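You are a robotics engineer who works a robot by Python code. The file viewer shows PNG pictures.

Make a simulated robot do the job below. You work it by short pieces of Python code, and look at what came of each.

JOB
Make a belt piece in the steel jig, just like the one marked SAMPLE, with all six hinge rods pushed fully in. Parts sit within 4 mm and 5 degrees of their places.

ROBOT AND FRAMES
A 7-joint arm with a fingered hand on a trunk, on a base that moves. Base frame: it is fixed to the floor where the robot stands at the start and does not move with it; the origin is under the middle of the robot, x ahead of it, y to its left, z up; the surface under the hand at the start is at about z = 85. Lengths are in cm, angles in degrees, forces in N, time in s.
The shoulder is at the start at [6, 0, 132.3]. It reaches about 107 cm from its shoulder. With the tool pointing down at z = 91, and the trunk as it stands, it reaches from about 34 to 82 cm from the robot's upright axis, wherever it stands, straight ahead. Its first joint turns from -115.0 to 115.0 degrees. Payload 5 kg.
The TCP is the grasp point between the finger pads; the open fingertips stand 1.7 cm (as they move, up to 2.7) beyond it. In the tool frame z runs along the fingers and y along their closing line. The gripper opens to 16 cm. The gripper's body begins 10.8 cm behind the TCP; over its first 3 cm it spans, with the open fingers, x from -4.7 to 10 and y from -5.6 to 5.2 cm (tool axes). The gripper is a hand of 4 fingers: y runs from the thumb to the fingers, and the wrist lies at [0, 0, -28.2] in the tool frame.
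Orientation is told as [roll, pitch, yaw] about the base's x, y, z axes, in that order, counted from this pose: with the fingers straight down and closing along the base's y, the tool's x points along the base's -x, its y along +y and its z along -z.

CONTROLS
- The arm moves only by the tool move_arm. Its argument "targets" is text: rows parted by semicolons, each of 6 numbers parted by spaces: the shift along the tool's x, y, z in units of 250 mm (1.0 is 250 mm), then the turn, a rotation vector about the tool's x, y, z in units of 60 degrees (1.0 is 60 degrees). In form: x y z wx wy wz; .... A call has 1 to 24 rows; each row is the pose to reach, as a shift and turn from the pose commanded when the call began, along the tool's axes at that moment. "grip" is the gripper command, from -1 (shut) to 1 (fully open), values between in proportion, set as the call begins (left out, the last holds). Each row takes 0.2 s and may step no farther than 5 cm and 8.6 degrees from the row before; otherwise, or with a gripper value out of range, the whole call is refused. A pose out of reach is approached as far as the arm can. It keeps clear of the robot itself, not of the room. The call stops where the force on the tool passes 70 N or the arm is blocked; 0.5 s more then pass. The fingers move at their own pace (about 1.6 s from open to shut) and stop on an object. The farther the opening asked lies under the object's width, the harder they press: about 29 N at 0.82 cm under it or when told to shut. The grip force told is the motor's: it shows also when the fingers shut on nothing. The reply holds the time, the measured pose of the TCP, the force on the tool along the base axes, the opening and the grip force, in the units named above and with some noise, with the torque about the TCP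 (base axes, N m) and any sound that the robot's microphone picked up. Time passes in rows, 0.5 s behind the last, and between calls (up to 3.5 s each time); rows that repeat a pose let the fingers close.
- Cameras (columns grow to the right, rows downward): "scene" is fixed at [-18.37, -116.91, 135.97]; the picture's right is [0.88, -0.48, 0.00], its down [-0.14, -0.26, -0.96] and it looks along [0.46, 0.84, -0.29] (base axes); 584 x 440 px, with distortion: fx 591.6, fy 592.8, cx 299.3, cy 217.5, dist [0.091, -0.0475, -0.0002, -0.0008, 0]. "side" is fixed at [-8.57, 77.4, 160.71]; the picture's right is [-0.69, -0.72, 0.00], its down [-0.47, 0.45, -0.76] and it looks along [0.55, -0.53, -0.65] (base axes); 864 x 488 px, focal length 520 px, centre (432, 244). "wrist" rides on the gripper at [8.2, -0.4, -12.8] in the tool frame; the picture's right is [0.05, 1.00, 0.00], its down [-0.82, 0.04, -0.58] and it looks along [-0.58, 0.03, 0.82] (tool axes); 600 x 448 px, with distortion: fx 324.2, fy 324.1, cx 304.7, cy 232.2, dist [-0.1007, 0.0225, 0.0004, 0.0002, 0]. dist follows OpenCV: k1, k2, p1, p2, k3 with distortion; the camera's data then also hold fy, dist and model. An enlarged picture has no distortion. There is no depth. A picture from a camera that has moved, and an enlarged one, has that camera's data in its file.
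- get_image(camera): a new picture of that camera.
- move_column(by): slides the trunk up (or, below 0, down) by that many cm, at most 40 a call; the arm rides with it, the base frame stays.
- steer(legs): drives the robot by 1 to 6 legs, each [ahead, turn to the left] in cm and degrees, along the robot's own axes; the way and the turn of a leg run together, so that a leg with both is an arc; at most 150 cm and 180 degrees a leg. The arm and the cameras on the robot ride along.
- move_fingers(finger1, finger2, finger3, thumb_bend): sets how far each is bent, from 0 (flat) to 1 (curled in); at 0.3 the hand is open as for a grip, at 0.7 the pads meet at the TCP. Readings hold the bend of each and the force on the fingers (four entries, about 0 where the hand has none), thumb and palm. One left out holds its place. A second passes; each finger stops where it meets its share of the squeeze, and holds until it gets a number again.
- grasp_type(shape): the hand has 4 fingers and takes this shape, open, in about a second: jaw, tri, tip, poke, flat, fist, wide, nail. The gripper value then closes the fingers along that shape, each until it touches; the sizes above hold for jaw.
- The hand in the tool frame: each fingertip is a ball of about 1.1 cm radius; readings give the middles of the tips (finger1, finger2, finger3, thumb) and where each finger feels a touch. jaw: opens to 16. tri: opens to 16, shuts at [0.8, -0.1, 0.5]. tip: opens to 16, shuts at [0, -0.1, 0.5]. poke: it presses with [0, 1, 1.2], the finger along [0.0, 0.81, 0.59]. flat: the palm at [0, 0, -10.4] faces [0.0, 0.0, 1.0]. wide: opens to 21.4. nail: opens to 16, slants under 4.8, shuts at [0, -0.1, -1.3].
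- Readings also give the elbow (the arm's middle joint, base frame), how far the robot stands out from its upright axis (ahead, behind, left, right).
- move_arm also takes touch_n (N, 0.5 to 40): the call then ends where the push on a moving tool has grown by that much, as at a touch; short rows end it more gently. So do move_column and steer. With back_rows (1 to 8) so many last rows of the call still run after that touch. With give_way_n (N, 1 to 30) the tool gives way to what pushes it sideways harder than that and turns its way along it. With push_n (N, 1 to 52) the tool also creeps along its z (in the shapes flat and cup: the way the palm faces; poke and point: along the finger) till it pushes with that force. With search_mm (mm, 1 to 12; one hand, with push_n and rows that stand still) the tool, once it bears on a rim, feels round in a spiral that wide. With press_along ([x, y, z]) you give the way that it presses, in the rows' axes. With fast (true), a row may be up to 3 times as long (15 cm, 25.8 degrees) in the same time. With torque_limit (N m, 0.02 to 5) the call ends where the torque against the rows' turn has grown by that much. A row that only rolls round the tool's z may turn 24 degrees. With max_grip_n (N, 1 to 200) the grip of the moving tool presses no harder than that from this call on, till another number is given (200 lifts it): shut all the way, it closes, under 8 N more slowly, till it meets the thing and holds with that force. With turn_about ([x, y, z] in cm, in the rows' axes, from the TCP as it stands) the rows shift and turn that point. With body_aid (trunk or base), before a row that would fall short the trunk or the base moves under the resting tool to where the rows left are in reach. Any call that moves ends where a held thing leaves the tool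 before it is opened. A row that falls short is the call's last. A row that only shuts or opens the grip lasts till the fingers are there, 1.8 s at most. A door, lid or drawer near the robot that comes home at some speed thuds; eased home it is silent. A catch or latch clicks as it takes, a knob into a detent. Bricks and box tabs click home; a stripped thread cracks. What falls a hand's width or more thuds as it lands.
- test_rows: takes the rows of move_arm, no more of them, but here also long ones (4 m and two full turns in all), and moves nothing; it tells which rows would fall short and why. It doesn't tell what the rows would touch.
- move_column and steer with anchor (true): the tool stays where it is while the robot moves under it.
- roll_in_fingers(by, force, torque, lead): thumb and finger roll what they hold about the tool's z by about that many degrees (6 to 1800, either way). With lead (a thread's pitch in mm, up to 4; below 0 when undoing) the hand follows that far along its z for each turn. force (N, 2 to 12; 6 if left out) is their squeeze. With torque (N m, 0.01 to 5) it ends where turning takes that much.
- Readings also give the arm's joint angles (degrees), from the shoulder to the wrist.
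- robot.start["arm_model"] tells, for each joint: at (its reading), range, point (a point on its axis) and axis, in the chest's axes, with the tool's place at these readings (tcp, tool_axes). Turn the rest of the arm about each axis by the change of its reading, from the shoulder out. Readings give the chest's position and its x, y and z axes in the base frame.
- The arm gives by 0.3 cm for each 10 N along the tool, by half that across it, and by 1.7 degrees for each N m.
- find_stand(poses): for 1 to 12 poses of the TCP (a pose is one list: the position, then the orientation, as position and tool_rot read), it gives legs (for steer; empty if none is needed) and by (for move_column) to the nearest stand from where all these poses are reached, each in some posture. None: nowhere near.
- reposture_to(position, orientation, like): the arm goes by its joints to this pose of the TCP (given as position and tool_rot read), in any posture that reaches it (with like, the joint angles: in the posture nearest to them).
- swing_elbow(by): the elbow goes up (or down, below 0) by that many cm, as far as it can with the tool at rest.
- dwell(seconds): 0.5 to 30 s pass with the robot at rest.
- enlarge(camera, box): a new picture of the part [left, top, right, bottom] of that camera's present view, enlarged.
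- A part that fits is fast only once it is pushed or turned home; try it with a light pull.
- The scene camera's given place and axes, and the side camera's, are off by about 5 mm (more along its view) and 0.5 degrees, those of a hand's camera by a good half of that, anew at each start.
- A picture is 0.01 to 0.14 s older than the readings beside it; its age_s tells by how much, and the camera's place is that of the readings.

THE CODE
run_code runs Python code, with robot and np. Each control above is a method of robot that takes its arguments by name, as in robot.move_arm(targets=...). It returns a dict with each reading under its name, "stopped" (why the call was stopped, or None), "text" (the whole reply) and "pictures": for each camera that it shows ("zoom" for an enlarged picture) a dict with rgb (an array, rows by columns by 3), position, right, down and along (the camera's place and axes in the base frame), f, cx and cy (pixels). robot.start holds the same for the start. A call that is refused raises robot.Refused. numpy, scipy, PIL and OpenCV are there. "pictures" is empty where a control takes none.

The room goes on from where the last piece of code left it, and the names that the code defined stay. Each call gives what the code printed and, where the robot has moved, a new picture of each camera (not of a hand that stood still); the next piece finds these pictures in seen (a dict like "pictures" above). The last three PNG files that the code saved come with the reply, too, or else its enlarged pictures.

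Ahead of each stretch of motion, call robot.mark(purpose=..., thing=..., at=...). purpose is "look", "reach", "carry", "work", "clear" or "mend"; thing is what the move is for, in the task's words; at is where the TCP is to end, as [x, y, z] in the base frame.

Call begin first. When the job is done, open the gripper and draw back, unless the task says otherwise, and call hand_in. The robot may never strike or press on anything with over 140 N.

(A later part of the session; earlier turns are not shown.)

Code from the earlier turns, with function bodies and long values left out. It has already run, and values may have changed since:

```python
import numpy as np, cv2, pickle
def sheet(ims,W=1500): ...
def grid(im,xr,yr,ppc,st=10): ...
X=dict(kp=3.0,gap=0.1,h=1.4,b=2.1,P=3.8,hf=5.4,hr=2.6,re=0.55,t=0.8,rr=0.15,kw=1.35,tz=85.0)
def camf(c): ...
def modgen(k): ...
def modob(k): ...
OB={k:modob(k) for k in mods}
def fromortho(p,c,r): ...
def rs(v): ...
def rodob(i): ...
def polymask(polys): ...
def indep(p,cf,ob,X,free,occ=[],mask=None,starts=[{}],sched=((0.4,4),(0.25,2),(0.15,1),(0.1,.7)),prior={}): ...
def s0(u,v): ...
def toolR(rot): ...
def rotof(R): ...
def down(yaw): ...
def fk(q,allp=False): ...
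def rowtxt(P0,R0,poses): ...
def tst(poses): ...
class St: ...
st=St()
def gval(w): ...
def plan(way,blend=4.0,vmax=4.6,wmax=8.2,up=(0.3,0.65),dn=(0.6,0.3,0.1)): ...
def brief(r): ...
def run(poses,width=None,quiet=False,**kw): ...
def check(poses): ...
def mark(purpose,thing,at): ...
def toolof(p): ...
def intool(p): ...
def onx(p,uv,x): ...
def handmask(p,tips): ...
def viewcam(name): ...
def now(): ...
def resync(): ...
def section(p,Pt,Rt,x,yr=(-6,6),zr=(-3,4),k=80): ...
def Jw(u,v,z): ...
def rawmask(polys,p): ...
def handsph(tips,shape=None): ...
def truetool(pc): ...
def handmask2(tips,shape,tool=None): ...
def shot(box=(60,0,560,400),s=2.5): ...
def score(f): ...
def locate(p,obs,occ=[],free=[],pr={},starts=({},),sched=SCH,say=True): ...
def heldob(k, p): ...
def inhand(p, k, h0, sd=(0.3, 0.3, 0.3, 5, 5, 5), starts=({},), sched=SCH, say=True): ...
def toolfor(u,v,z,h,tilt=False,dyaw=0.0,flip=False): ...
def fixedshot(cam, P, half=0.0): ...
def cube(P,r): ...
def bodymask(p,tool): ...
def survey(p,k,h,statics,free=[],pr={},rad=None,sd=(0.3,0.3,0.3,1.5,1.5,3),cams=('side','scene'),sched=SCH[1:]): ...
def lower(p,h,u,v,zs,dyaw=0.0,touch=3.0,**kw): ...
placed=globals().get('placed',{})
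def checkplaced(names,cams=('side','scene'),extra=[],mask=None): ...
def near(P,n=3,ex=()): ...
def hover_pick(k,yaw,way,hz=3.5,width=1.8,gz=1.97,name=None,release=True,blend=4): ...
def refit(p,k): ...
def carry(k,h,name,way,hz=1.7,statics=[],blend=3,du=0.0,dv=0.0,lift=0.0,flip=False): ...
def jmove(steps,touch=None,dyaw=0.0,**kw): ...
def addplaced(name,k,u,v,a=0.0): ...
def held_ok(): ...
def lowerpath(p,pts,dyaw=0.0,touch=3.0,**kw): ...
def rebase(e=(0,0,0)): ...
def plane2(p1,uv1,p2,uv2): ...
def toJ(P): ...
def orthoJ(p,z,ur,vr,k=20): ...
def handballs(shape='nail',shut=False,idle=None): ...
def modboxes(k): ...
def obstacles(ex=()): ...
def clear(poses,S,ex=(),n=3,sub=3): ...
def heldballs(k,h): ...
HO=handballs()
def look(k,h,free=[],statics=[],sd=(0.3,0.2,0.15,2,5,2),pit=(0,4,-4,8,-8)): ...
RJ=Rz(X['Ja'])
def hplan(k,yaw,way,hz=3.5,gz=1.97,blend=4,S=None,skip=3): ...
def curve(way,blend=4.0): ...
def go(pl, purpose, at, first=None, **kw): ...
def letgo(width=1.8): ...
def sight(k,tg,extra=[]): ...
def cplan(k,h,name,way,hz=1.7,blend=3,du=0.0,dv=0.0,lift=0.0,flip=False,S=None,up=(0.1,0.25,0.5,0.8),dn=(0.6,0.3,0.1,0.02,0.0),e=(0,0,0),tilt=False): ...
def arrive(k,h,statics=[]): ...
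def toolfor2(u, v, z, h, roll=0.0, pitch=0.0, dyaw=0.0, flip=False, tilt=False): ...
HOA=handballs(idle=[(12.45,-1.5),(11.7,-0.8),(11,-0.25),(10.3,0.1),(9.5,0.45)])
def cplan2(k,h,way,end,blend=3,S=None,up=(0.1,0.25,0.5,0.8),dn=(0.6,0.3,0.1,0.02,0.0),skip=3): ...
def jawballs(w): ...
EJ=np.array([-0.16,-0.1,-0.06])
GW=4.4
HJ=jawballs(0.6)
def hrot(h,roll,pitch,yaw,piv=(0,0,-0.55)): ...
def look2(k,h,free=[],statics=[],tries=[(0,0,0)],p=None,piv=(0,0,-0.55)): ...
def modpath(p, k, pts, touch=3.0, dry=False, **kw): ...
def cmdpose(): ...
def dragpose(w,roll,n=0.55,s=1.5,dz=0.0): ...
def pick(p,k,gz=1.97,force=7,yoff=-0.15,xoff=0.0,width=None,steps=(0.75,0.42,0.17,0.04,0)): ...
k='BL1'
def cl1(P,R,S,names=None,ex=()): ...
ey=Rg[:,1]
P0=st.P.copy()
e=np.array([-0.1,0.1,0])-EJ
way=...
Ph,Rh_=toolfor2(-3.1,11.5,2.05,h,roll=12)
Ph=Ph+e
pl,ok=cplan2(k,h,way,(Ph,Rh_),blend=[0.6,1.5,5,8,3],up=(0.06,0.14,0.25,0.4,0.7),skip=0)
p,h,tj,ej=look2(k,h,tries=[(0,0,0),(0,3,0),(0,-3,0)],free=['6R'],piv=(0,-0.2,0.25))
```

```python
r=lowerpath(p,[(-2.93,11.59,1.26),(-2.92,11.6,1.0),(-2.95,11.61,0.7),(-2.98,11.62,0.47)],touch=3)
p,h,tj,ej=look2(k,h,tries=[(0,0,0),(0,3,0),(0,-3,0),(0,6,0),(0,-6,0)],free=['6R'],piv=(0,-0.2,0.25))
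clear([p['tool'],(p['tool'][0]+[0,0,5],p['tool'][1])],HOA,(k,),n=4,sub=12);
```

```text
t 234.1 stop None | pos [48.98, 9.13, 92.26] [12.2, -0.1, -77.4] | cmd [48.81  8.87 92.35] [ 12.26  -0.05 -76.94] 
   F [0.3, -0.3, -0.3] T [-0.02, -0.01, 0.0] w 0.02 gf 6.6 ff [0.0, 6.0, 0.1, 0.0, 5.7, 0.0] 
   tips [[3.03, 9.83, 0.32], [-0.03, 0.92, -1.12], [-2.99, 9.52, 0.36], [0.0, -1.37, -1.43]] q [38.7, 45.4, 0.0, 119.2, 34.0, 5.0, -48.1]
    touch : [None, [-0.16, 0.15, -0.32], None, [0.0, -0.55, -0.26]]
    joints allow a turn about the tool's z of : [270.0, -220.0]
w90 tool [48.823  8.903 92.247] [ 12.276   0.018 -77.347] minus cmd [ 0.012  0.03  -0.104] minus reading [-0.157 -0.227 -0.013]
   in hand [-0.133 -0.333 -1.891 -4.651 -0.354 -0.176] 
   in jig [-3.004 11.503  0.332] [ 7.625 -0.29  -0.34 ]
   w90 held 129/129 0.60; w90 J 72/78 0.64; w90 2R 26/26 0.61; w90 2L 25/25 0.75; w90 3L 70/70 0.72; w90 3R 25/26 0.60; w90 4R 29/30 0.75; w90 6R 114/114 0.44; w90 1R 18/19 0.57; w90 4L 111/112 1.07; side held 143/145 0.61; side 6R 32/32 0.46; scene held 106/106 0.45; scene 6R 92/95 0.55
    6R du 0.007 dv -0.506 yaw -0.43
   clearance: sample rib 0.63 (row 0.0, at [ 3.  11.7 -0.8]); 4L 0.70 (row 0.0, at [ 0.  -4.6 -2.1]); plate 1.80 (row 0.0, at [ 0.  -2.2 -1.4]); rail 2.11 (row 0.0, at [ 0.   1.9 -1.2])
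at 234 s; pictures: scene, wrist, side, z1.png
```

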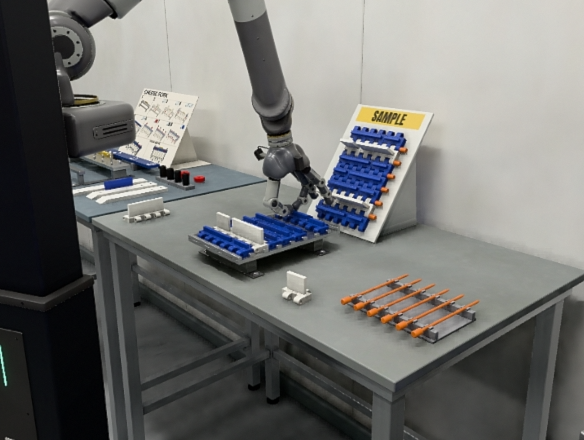

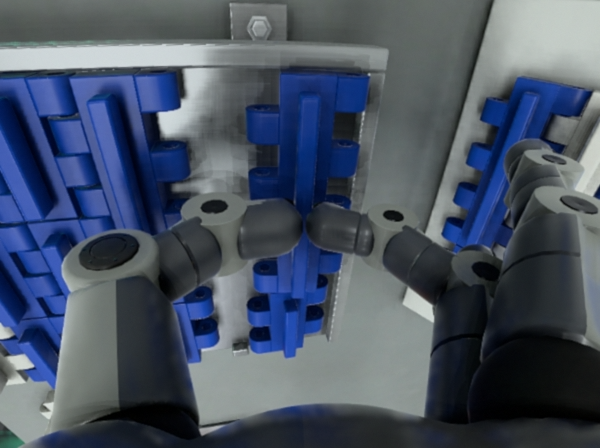

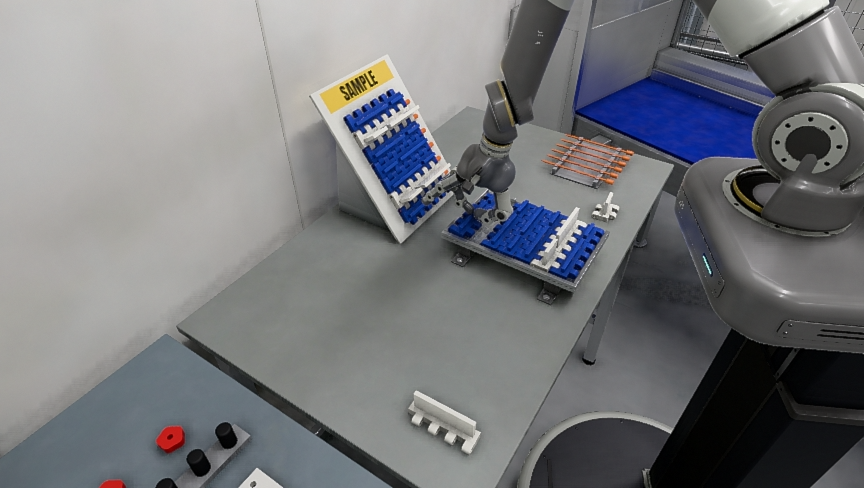

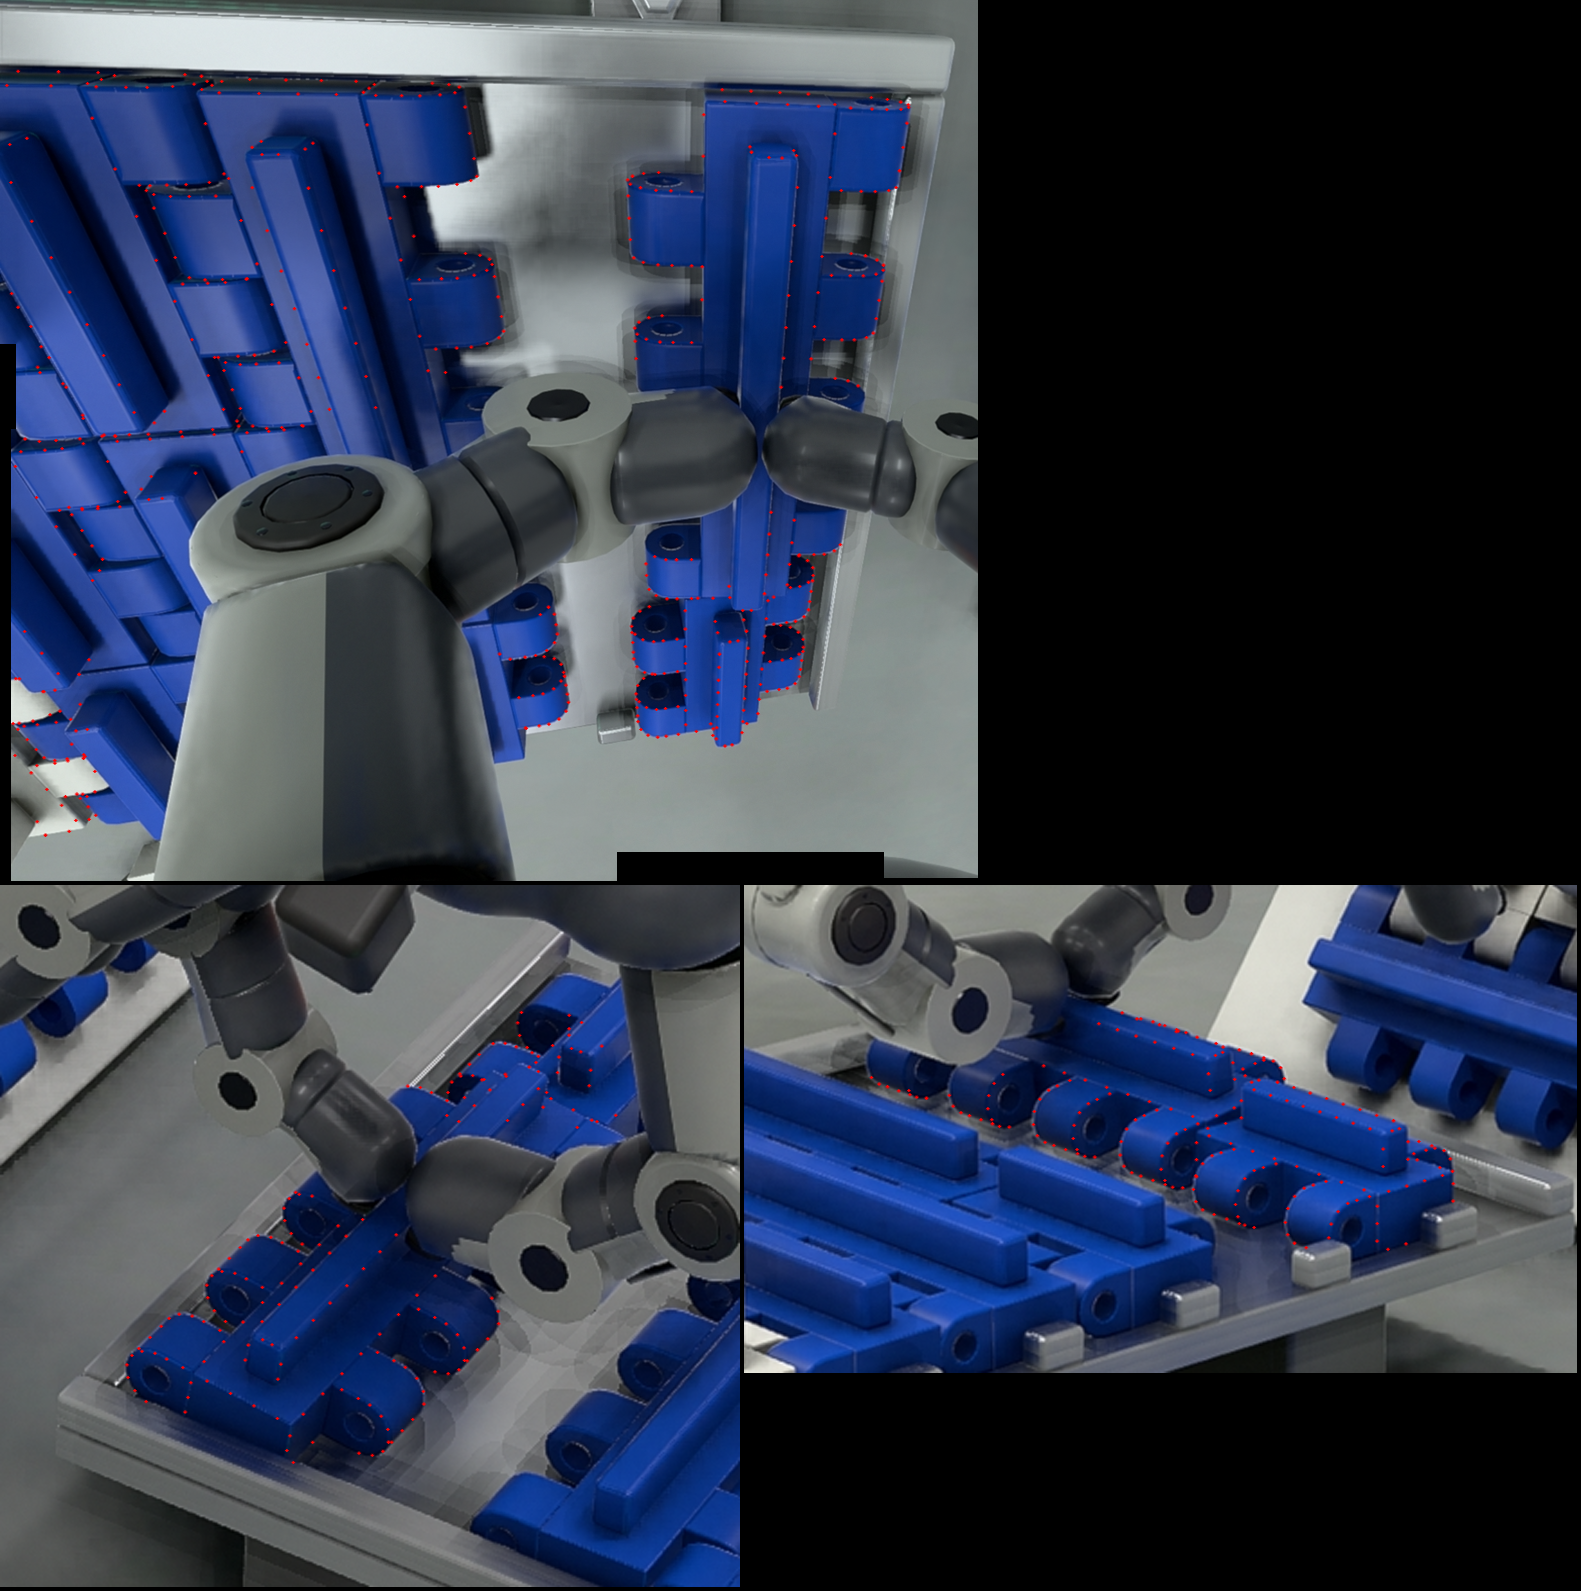

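```python
st.P,st.R=p['tool']; mark('work',st.thing,st.P-[0,0,0.2])
r=jmove([(0,0.02,-0.1),(0,0.04,-0.2)],touch=3,quiet=True)
p,h,tj,ej=look2(k,h,tries=[(-3,0,0),(-6,0,0),(-8,0,0)],piv=(0,-0.2,0.25))
c1=clear([p['tool'],(p['tool'][0]+[0,0,5],p['tool'][1])],HOA,(k,),n=4,sub=12)
```

```text
w91 tool [48.793  8.945 92.144] [ 12.22    0.011 -77.347] minus cmd [-0.069  0.032  0.097] minus reading [-0.157 -0.165 -0.056]
   in hand [-0.134 -0.441 -1.88  -7.841 -0.327 -0.188] 
   in jig [-3.053 11.374  0.217] [ 4.379 -0.269 -0.346]
   w91 held 144/144 0.64; w91 J 76/82 0.61; w91 2R 26/26 1.04; w91 2L 25/25 0.83; w91 3L 69/69 0.78; w91 3R 23/23 0.55; w91 4R 31/31 0.79; w91 6R 116/116 0.49; w91 1R 16/17 0.43; w91 4L 112/112 1.23; side held 133/138 0.63; scene held 93/95 0.42
   clearance: sample rib 0.58 (row 0.0, at [ 3.  11.7 -0.8]); 4L 0.60 (row 0.0, at [ 0.  -4.6 -2.1]); plate 1.70 (row 0.0, at [ 0.  -2.2 -1.4]); rail 2.02 (row 0.0, at [ 0.   1.9 -1.2])
at 235 s; pictures: scene, wrist, side, z1.png
```

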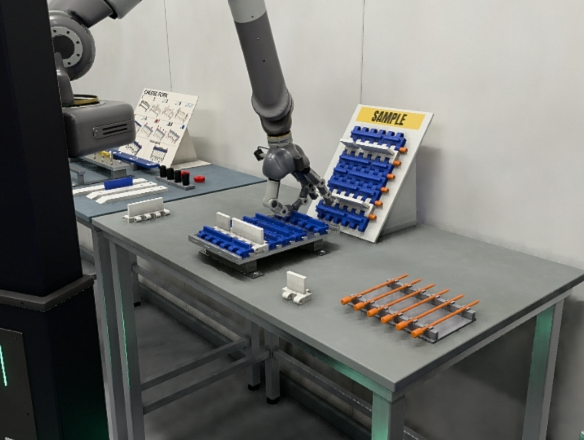

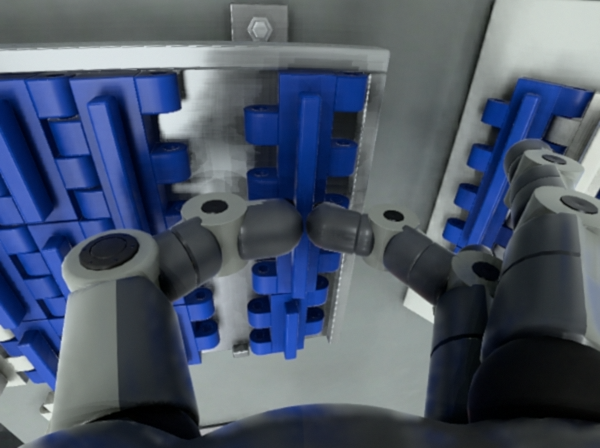

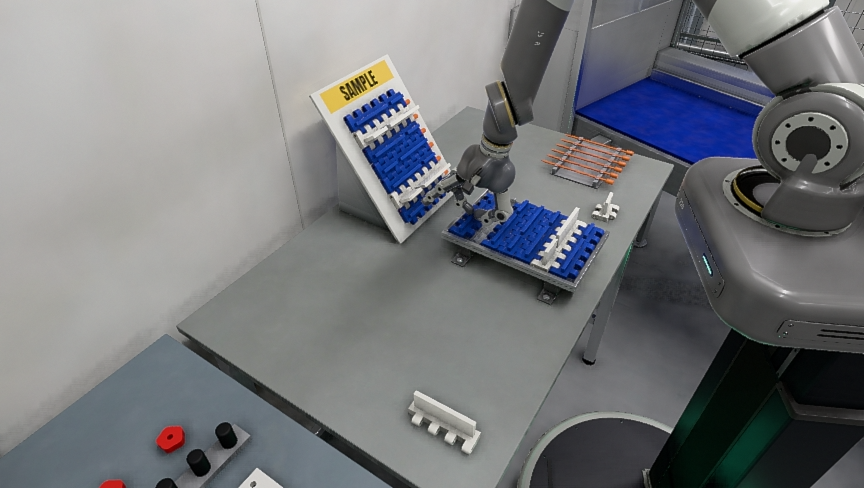

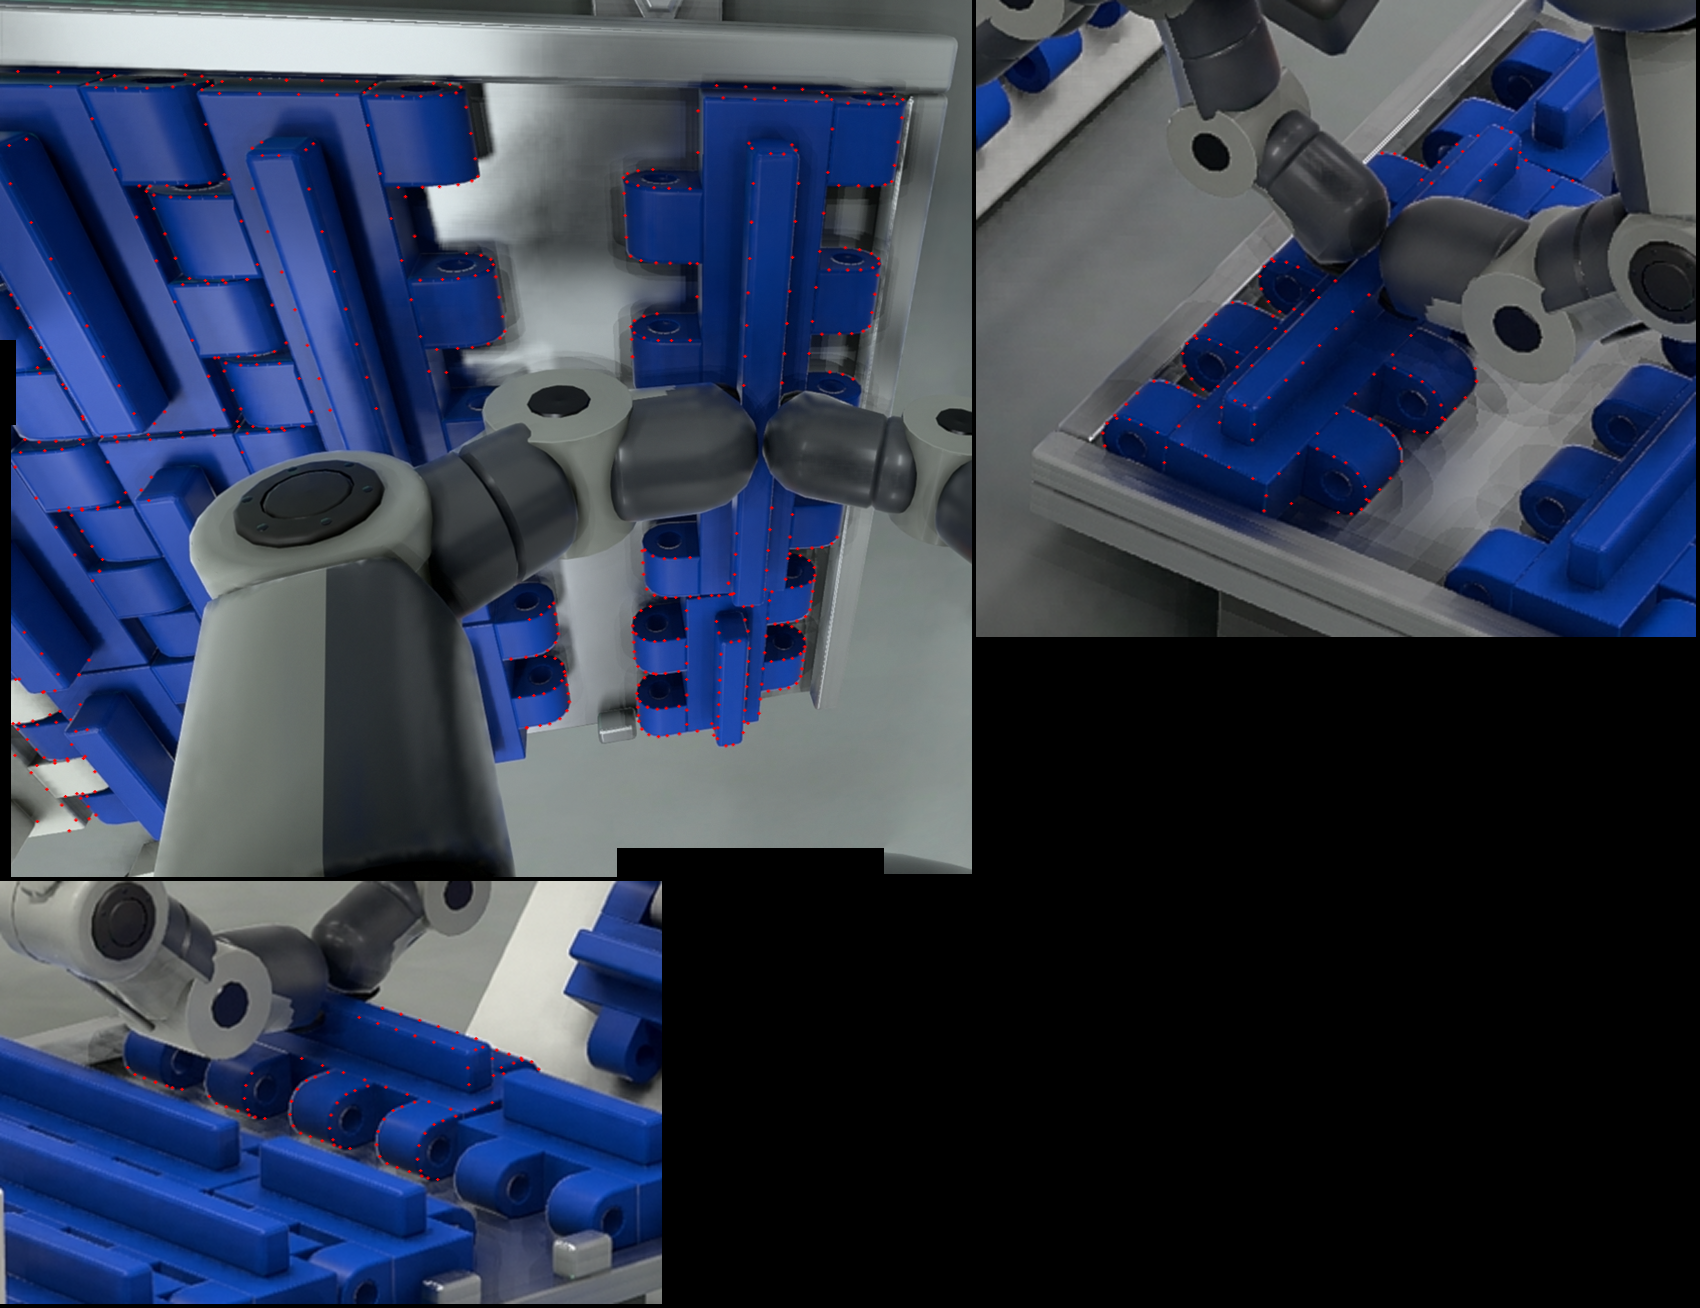

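```python
addplaced('6L','BL1',tj[0],tj[1],ej[2]); rebase(EJ); P0,R0=st.P.copy(),st.R.copy()
pl=[(P0,R0)]+plan([(P0+RJ@[0,0,2.5],R0),(P0+RJ@[-3,-3.5,8],down(-70))],blend=1.5,up=(0.12,0.35,0.7),dn=(0.6,0.3,0.1))
c1=clear(pl,HO,('6L',),n=3)
if c1>0.4:
    mark('clear',st.thing,pl[-1][0]); r=run(pl,width=1.6)
    r=robot.grasp_type(shape='jaw'); st.r=r
    p=shot((0,0,600,400)); locate(p,[OB['J']]+[OB[n] for n in placed],free=['6Lu','6Lv','6La','6Ru','6Rv','6Ra'],starts=({},{'6Lv':-0.25},{'6Lv':-0.5})); print([X['6L'+s] for s in 'uva'],[X['6R'+s] for s in 'uva'])
    checkplaced(['4L','4R','6L','6R']);
```

```text
clearance: sample rib 0.60 (row 0.0, at [ 3.  12.4 -1.5]); 4L 0.61 (row 0.0, at [ 0.  -4.6 -2.1]); plate 1.70 (row 0.0, at [ 0.  -2.2 -1.4])
t 237.7 stop None | pos [44.79, 11.27, 100.38] [0.0, 0.1, -69.8] | cmd [ 44.71  11.16 100.14] [  0.   0. -70.] 
   F [0.9, 0.2, -0.1] T [-0.02, -0.01, -0.01] w 1.63 gf 0.1 ff [0.0, 0.0, 0.0, 0.1, 0.1, 0.1] 
   tips [[3.0, 12.47, -1.54], [0.03, 1.91, -1.09], [-3.02, 11.95, -1.02], [-0.06, -2.13, -1.37]] q [16.2, 36.7, -21.4, 118.7, 18.0, 33.8, -46.7]
    joints allow a turn about the tool's z of : [280.0, -190.0]
w92 tool [ 44.681  11.116 100.222] [  0.04    0.169 -69.774] | minus cmd [-0.033 -0.048  0.082] [0.04  0.169 0.226] | minus reading [-0.109 -0.164 -0.128]
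   J 181/189 0.53; 0L 107/110 0.65; 2R 51/89 0.73; 2L 129/139 0.89; 3L 105/109 0.94; 3R 160/169 0.57; 4R 95/95 0.38; 6R 122/123 0.38; 1L 83/88 0.46; 1R 29/50 0.43; 4L 188/191 0.57; 6L 233/237 0.36
[np.float64(-3.05263330689472), np.float64(11.232176408008517), np.float64(-0.21245713246976183)] [np.float64(6.015343424846282), np.float64(10.902452778432698), np.float64(-0.12231338407335025)]
  placed 4L du 0.018 dv -0.120 yaw 0.32 ['174/177 0.28', '75/76 0.65']
  placed 4R du 0.031 dv -0.060 yaw -0.23 ['56/95 0.51', '70/74 0.48']
  placed 6L du -0.051 dv -0.196 yaw -0.29 ['218/222 0.41', '146/149 0.64']
  placed 6R du 0.007 dv -0.518 yaw -0.32 ['113/115 0.38', '92/95 0.53']
at 239 s; pictures: scene, wrist, side, z2.png
```

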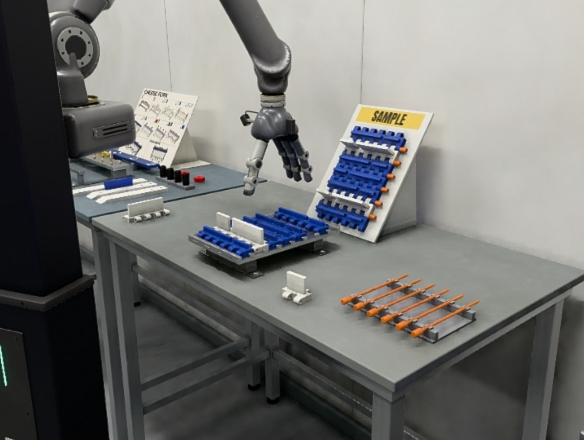

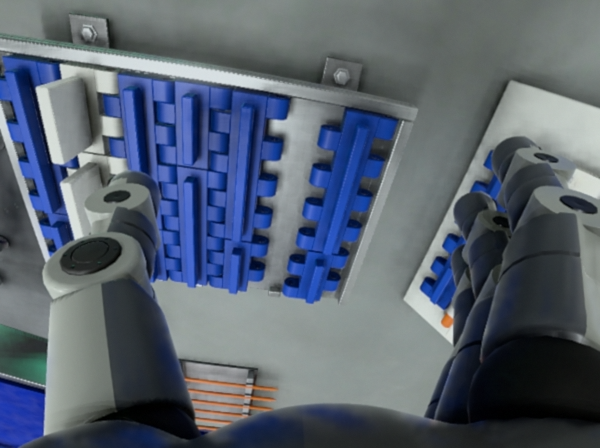

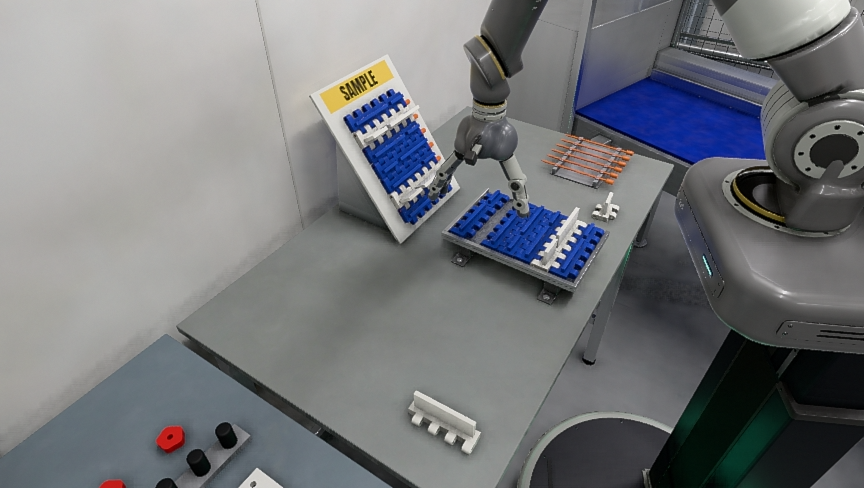

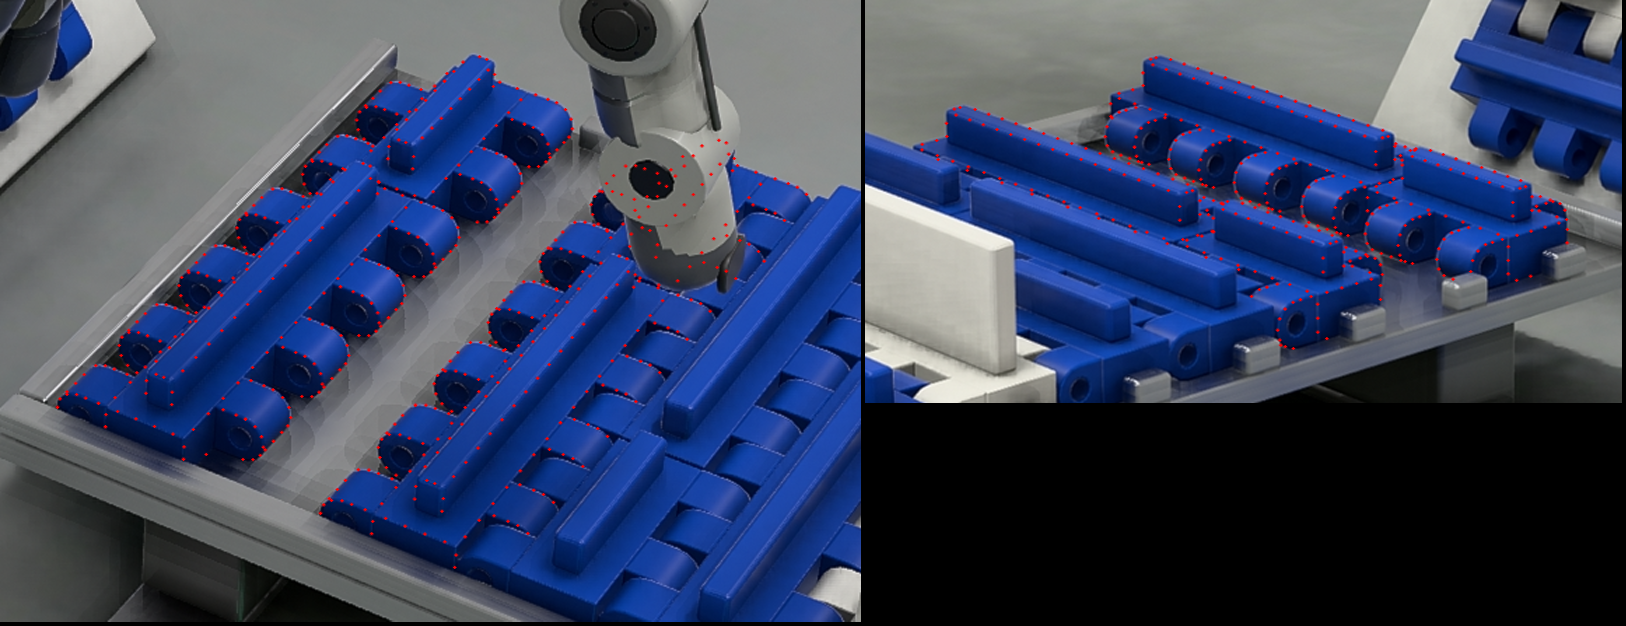

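```python
X['4Ru'],X['4Rv'],X['4Ra']=6.04,3.745,-0.05
k='WL1'; st.thing='long white module'; rebase(EJ); bj=toJ(np.array([X[k+'x'],X[k+'y'],X['tz']]))
way=[(Jw(-24,4,11),down(-30)),(Jw(bj[0]+1,bj[1]+0.5,7.5),down(X[k+'a']-2))]
pl,tg=hplan(k,X[k+'a'],way,hz=3.3,gz=GW,blend=[10,4],S=np.r_[jawballs(2.6),jawballs(8),jawballs(16)],skip=0)
r=go(pl,'reach',tg,width=2.5,max_grip_n=10); p=sight(k,tg)
```

```text
clearance: WL1 1.61 (row 15.0, at [3.  2.4 0.9]); table 5.10 (row 15.0, at [3.  5.1 1.5]); 4L 5.26 (row 0.0, at [ 0.  -5.3  1.3]); 3L 5.29 (row 0.0, at [ 0.  -9.3  1.3])
   clearance: table 1.80 (row 1.0, at [3.  5.1 1.5]); rail 22.64 (row 1.0, at [  0.6 -10.8  -1.7]); plate 22.66 (row 1.0, at [  0.6 -10.8  -1.7]); 1L 23.68 (row 1.0, at [  0.6 -10.8  -1.7])
17
every row is in reach
fingertips at the last pose, as now bent (base frame): [[16.2, 53.6, 92.0], [19.2, 54.1, 91.9], [22.0, 55.2, 92.0], [23.7, 36.8, 92.0]]
t 242.3 stop None | pos [21.31, 45.56, 92.7] [0.0, 0.1, 14.4] | cmd [21.13 45.47 92.76] [ 0.    0.   14.75] 
   F [-0.2, -1.4, 0.5] T [0.04, -0.02, 0.03] w 2.46 gf 0.1 ff [0.0, 0.0, 0.0, 0.1, 0.1, 0.0] 
   tips [[2.94, 2.23, 0.73], [0.0, 2.23, 0.62], [-2.95, 2.26, 0.49], [0.01, -2.47, 0.39]] q [-20.5, 43.9, -1.0, 119.6, -2.2, 19.1, -52.7]
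    joints allow a turn about the tool's z of : [300.0, -170.0]
w93 tool [21.436 45.792 92.548] [ 0.159  0.117 14.682] | minus cmd [ 0.305  0.318 -0.207] [ 0.159  0.117 -0.072] | minus reading [ 0.126  0.232 -0.152]
   WL1 149/154 0.34
at 242 s; pictures: scene, wrist, side, z1.png
```

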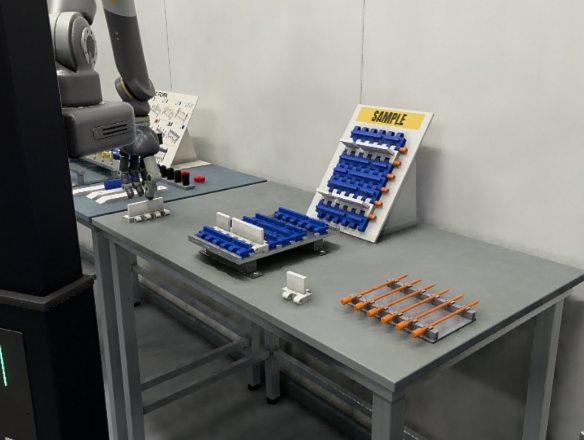

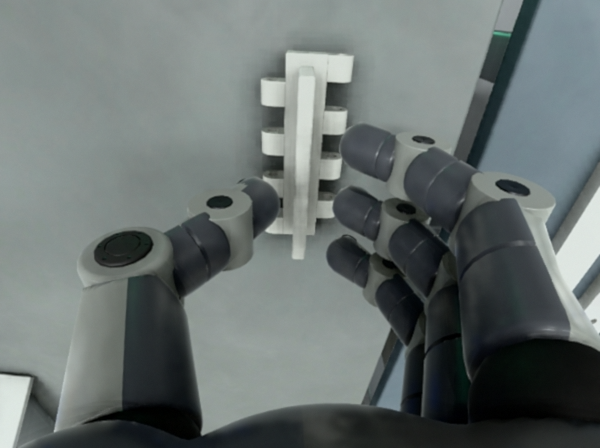

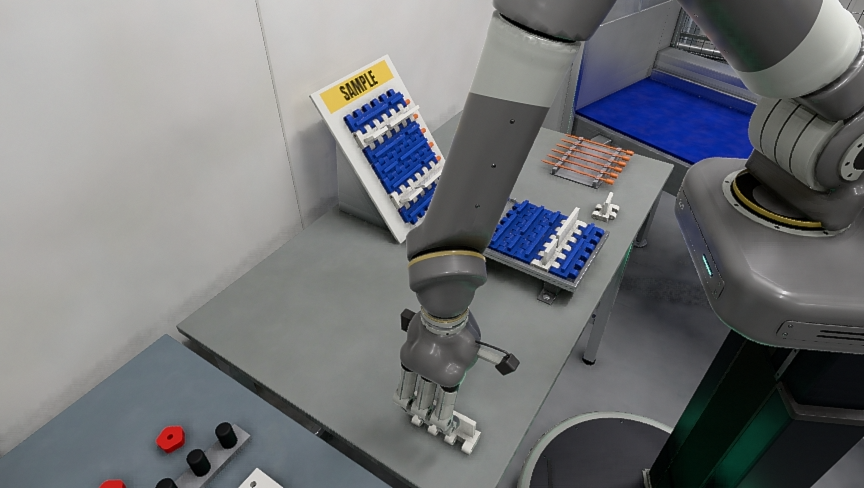

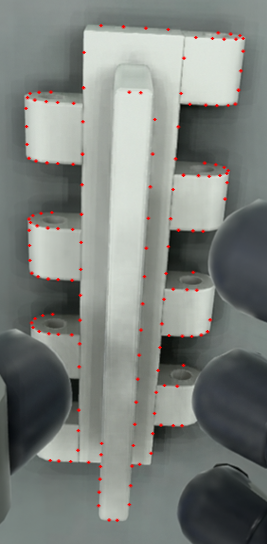

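```python
h=pick(p,k,gz=GW+0.05,force=10,yoff=-0.1,xoff=-0.1)
f_=st.r['finger forces']
if f_[4]>4 and f_[0]>1 and f_[2]>1:
    rebase(EJ); P0=st.P.copy(); h1=hrot(h,-3.3,0,0)
    Ph,Rh_=toolfor2(3.0,7.5,1.85,h1,tilt=True)
    way=[(P0+[0,0,7],st.R),(Jw(-22,3,13),down(-30)),(Ph+RJ@[-1.5,0,4.5],Rh_)]
    pl,ok=cplan2(k,h,way,(Ph,Rh_),blend=[3.5,8,3.5],S=HJ); print(ok)
    if ok:
        r=go(pl,'carry',Ph-[0,0,1.8]); p,h,tj,ej=look2(k,h,tries=[(0,0,0),(-3,0,0),(-6,0,0),(-6,0,-2),(-3,0,2)],free=['6L','6R'])
```

```text
w93 tool [21.431 45.634 92.544] [ 0.105  0.125 14.671] | minus cmd [ 0.3    0.159 -0.212] [ 0.105  0.125 -0.082] | minus reading [ 0.121  0.074 -0.156]
   WL1 161/164 0.41
t 244.7 stop None | pos [21.29, 45.41, 89.56] [-0.3, -0.1, 14.8] | cmd [21.2  45.43 89.51] [ 0.    0.   14.79] 
   F [-0.3, 0.6, 0.2] T [0.01, 0.0, 0.0] w 0.4 gf 10.5 ff [2.2, 0.5, 1.8, 0.0, 4.7, 0.0] 
   tips [[2.98, 1.13, 0.71], [0.01, 1.26, 0.57], [-2.93, 1.26, 0.6], [0.03, -1.6, 0.36]] q [-20.8, 48.3, -1.0, 118.2, -1.7, 15.7, -51.4]
    mean force : [0.14, 0.12, 0.14]
    touch : [[2.94, 0.18, 0.66], [-0.03, 0.33, 0.65], [-3.13, 0.39, 0.63], [-0.03, -0.44, 0.41]]
    joints allow a turn about the tool's z of : [300.0, -170.0]
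w94 in hand [-0.256 -0.118 -4.412  0.365  0.1    0.291] sd [0.02  0.017 0.049 0.238 0.362 0.142] 107 / 109 0.58 px
   clearance: 6R 2.37 (row 15.0, at [-3.   1.4  0.7]); 4R 2.44 (row 15.0, at [ 0.  -1.6  0.5]); 6L 2.49 (row 15.0, at [3.  1.4 0.7])
   clearance: 4L 3.36 (row 10.0, at [ 5.6 -2.   3.8]); 4R 3.45 (row 10.0, at [-2.4 -2.   3.8]); 6R 3.46 (row 10.0, at [-5.1  1.8  3.8])
20 rows every row is in reach
True
t 249.0 stop None | pos [46.62, 1.76, 96.13] [3.2, 0.0, -77.7] | cmd [46.45  2.09 96.26] [  2.94  -0.1  -77.55] 
   F [-0.2, -1.1, -1.4] T [0.04, -0.01, -0.01] w 0.12 gf 10.2 ff [4.1, 2.1, 4.3, 0.1, 10.5, 0.0] 
   tips [[3.03, 1.22, 0.69], [0.01, 1.26, 0.57], [-2.98, 1.17, 0.65], [-0.04, -1.51, 0.48]] q [32.5, 42.0, -16.1, 116.8, 25.4, 25.9, -53.4]
    touch : [[3.05, 0.24, 0.71], [0.04, 0.38, 0.64], [-2.96, 0.4, 0.68], [-0.01, -0.41, 0.52]]
    joints allow a turn about the tool's z of : [270.0, -190.0]
w95 tool [46.421  1.732 96.088] [  3.213   0.155 -77.678] minus cmd [-0.033 -0.361 -0.17 ] minus reading [-0.199 -0.028 -0.042]
   in hand [-0.176 -0.191 -4.433 -2.261 -0.899  0.63 ] 
   in jig [3.406 7.56  1.655] [ 0.954 -0.778  0.155]
   w95 held 93/96 0.63; w95 J 21/21 0.49; w95 0R 13/15 0.49; w95 2R 64/65 1.13; w95 2L 118/118 0.80; w95 3L 43/43 0.57; w95 3R 127/128 0.86; w95 4R 22/22 0.86; w95 1L 12/12 0.64; w95 1R 84/87 0.63; w95 4L 126/126 0.83; w95 6L 94/94 0.53; side held 149/155 0.73; side 6R 15/15 0.56; side 6L 178/180 0.49; scene held 129/140 0.52; scene 6R 45/47 0.49; scene 6L 38/38 0.70
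    6L du -0.045 dv -0.191 yaw -0.23
    6R du -0.002 dv -0.511 yaw -0.45
at 249 s; pictures: scene, wrist, side
```

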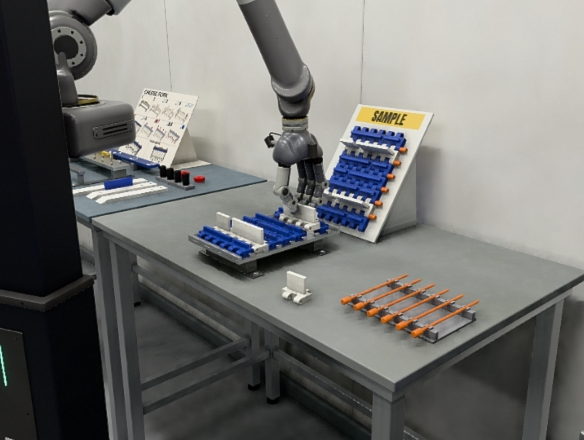

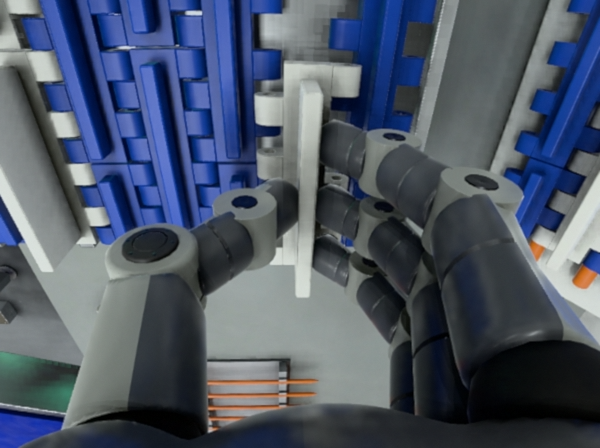

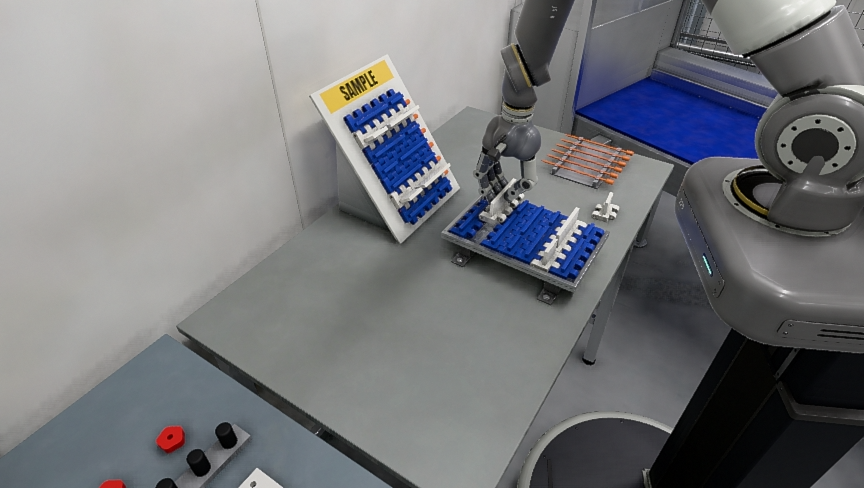

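```python
mark('mend','blue modules of the last row',st.P+RJ@[-0.4,0,0])
r=modpath(p,k,[(3.05,7.7,1.6,0.4,-0.3,0.1),(2.85,7.95,1.56,0,0,0),(2.85,8.25,1.56,0,0,0),(2.85,8.45,1.56,0,0,0),(2.85,8.46,1.56,0,0,0),(2.9,8.1,1.56,0,0,0),(3.0,7.66,1.56,0,0,0),(3.01,7.58,1.54,0,0,0)],touch=3)
X['6Lv']=11.38; X['6Rv']=11.38
p,h,tj,ej=look2(k,h,tries=[(0,0,0),(-3,0,0)],free=['6L','6R','4L','4R'])
```

```text
t 251.2 stop None | pos [46.52, 2.47, 96.08] [2.2, 0.9, -77.6] | cmd [46.44  2.08 95.97] [  2.25   0.92 -77.85] 
   F [-1.0, -0.2, -1.2] T [-0.04, -0.02, 0.02] w 0.12 gf 9.8 ff [4.3, 2.3, 4.4, 0.1, 10.8, 0.1] 
   tips [[3.03, 1.22, 0.69], [0.0, 1.19, 0.66], [-2.98, 1.17, 0.65], [-0.04, -1.51, 0.48]] q [32.2, 42.4, -16.2, 115.9, 24.4, 28.2, -53.2]
    touch : [[2.93, 0.3, 0.79], [-0.04, 0.39, 0.65], [-2.94, 0.41, 0.57], [0.02, -0.44, 0.44]]
    joints allow a turn about the tool's z of : [270.0, -190.0]
w96 tool [46.295  2.279 96.008] [  2.141   1.172 -77.606] minus cmd [-0.143  0.199  0.038] minus reading [-0.225 -0.191 -0.072]
   in hand [-0.156 -0.204 -4.458 -2.41  -1.038  0.41 ] 
   in jig [2.785 7.464 1.553] [-0.261  0.12   0.02 ]
   w96 held 94/96 0.57; w96 J 19/19 0.22; w96 0R 22/24 0.44; w96 0L 3/3 1.24; w96 2R 48/51 1.02; w96 2L 120/120 0.81; w96 3L 51/51 0.87; w96 3R 118/119 0.84; w96 4R 9/9 0.80; w96 1L 15/15 0.43; w96 1R 83/89 0.69; w96 4L 125/125 0.67; w96 6L 96/96 0.49; side held 149/159 0.70; side 4R 73/76 0.29; side 6R 14/14 0.38; side 4L 138/141 0.34; side 6L 170/174 0.64; scene held 129/137 0.63; scene 4R 69/71 0.56; scene 6R 62/62 0.79; scene 4L 76/76 0.71; scene 6L 23/24 0.51
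    6L du -0.056 dv -0.050 yaw 0.12
    6R du 0.009 dv -0.029 yaw -0.24
    4L du -0.001 dv -0.114 yaw 0.29
    4R du 0.043 dv -0.049 yaw -0.14
at 251 s; pictures: scene, wrist, side
```

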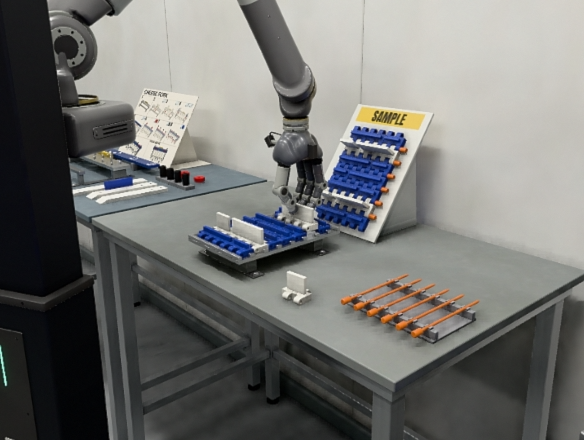

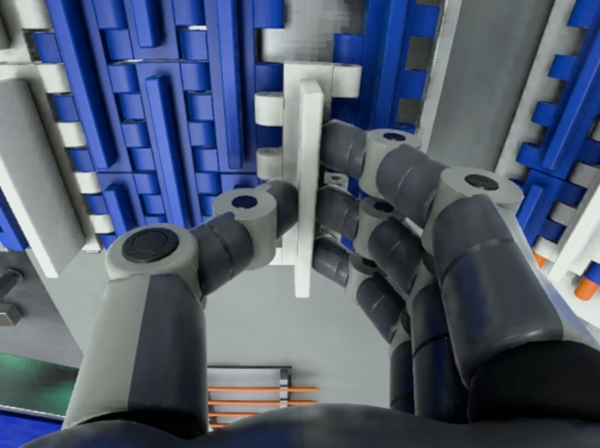

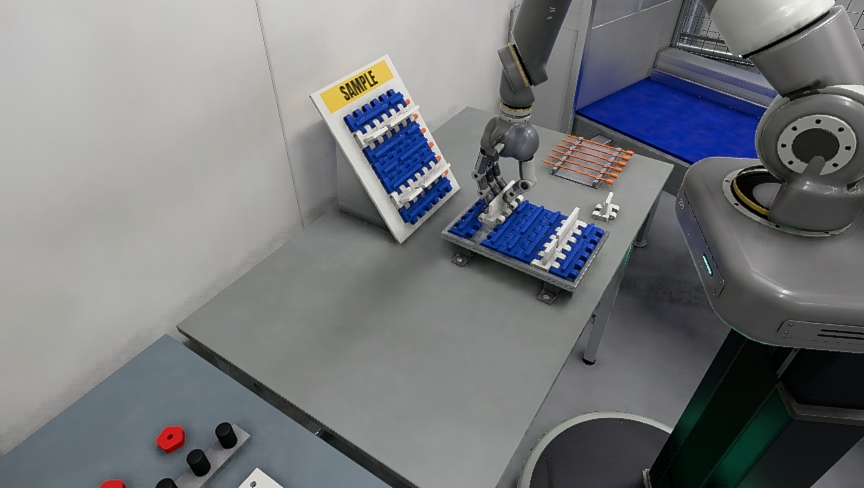

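```python
mark('carry',st.thing,st.P+RJ@[0.2,0.1,-1.5])
r=modpath(p,k,[(2.92,7.52,1.53),(2.99,7.55,1.5)],touch=3)
p,h,tj,ej=look2(k,h)
```

```text
t 251.9 stop None | pos [46.68, 2.07, 95.96] [2.4, 0.8, -77.6] | cmd [46.4   2.1  95.96] [  2.4    1.05 -77.62] 
   F [0.3, 0.1, 0.0] T [0.0, 0.0, -0.04] w 0.12 gf 9.7 ff [4.3, 2.2, 4.3, 0.0, 10.8, 0.1] 
   tips [[3.03, 1.22, 0.69], [0.0, 1.19, 0.66], [-2.98, 1.17, 0.65], [-0.04, -1.51, 0.48]] q [32.5, 42.5, -16.1, 116.0, 24.6, 27.5, -53.3]
    touch : [[3.0, 0.29, 0.67], [-0.07, 0.47, 0.53], [-3.01, 0.49, 0.58], [0.04, -0.45, 0.47]]
    joints allow a turn about the tool's z of : [270.0, -190.0]
w97 tool [46.413  2.038 95.951] [  2.466   0.824 -77.628] minus cmd [ 0.011 -0.065 -0.005] minus reading [-0.267 -0.032 -0.009]
   in hand [-0.168 -0.213 -4.436 -2.443 -1.017  0.336] 
   in jig [3.062 7.54  1.516] [ 0.028 -0.206 -0.082]
   w97 held 94/96 0.55; w97 J 19/19 0.29; w97 0R 16/18 0.47; w97 2R 59/61 1.19; w97 2L 119/119 0.83; w97 3L 43/43 0.92; w97 3R 124/125 0.83; w97 4R 17/17 0.90; w97 1L 13/13 0.60; w97 1R 83/87 0.65; w97 4L 123/123 0.74; w97 6L 93/94 0.43; side held 151/159 0.76; scene held 125/136 0.53
at 252 s; pictures: scene, wrist, side, z1.png
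```

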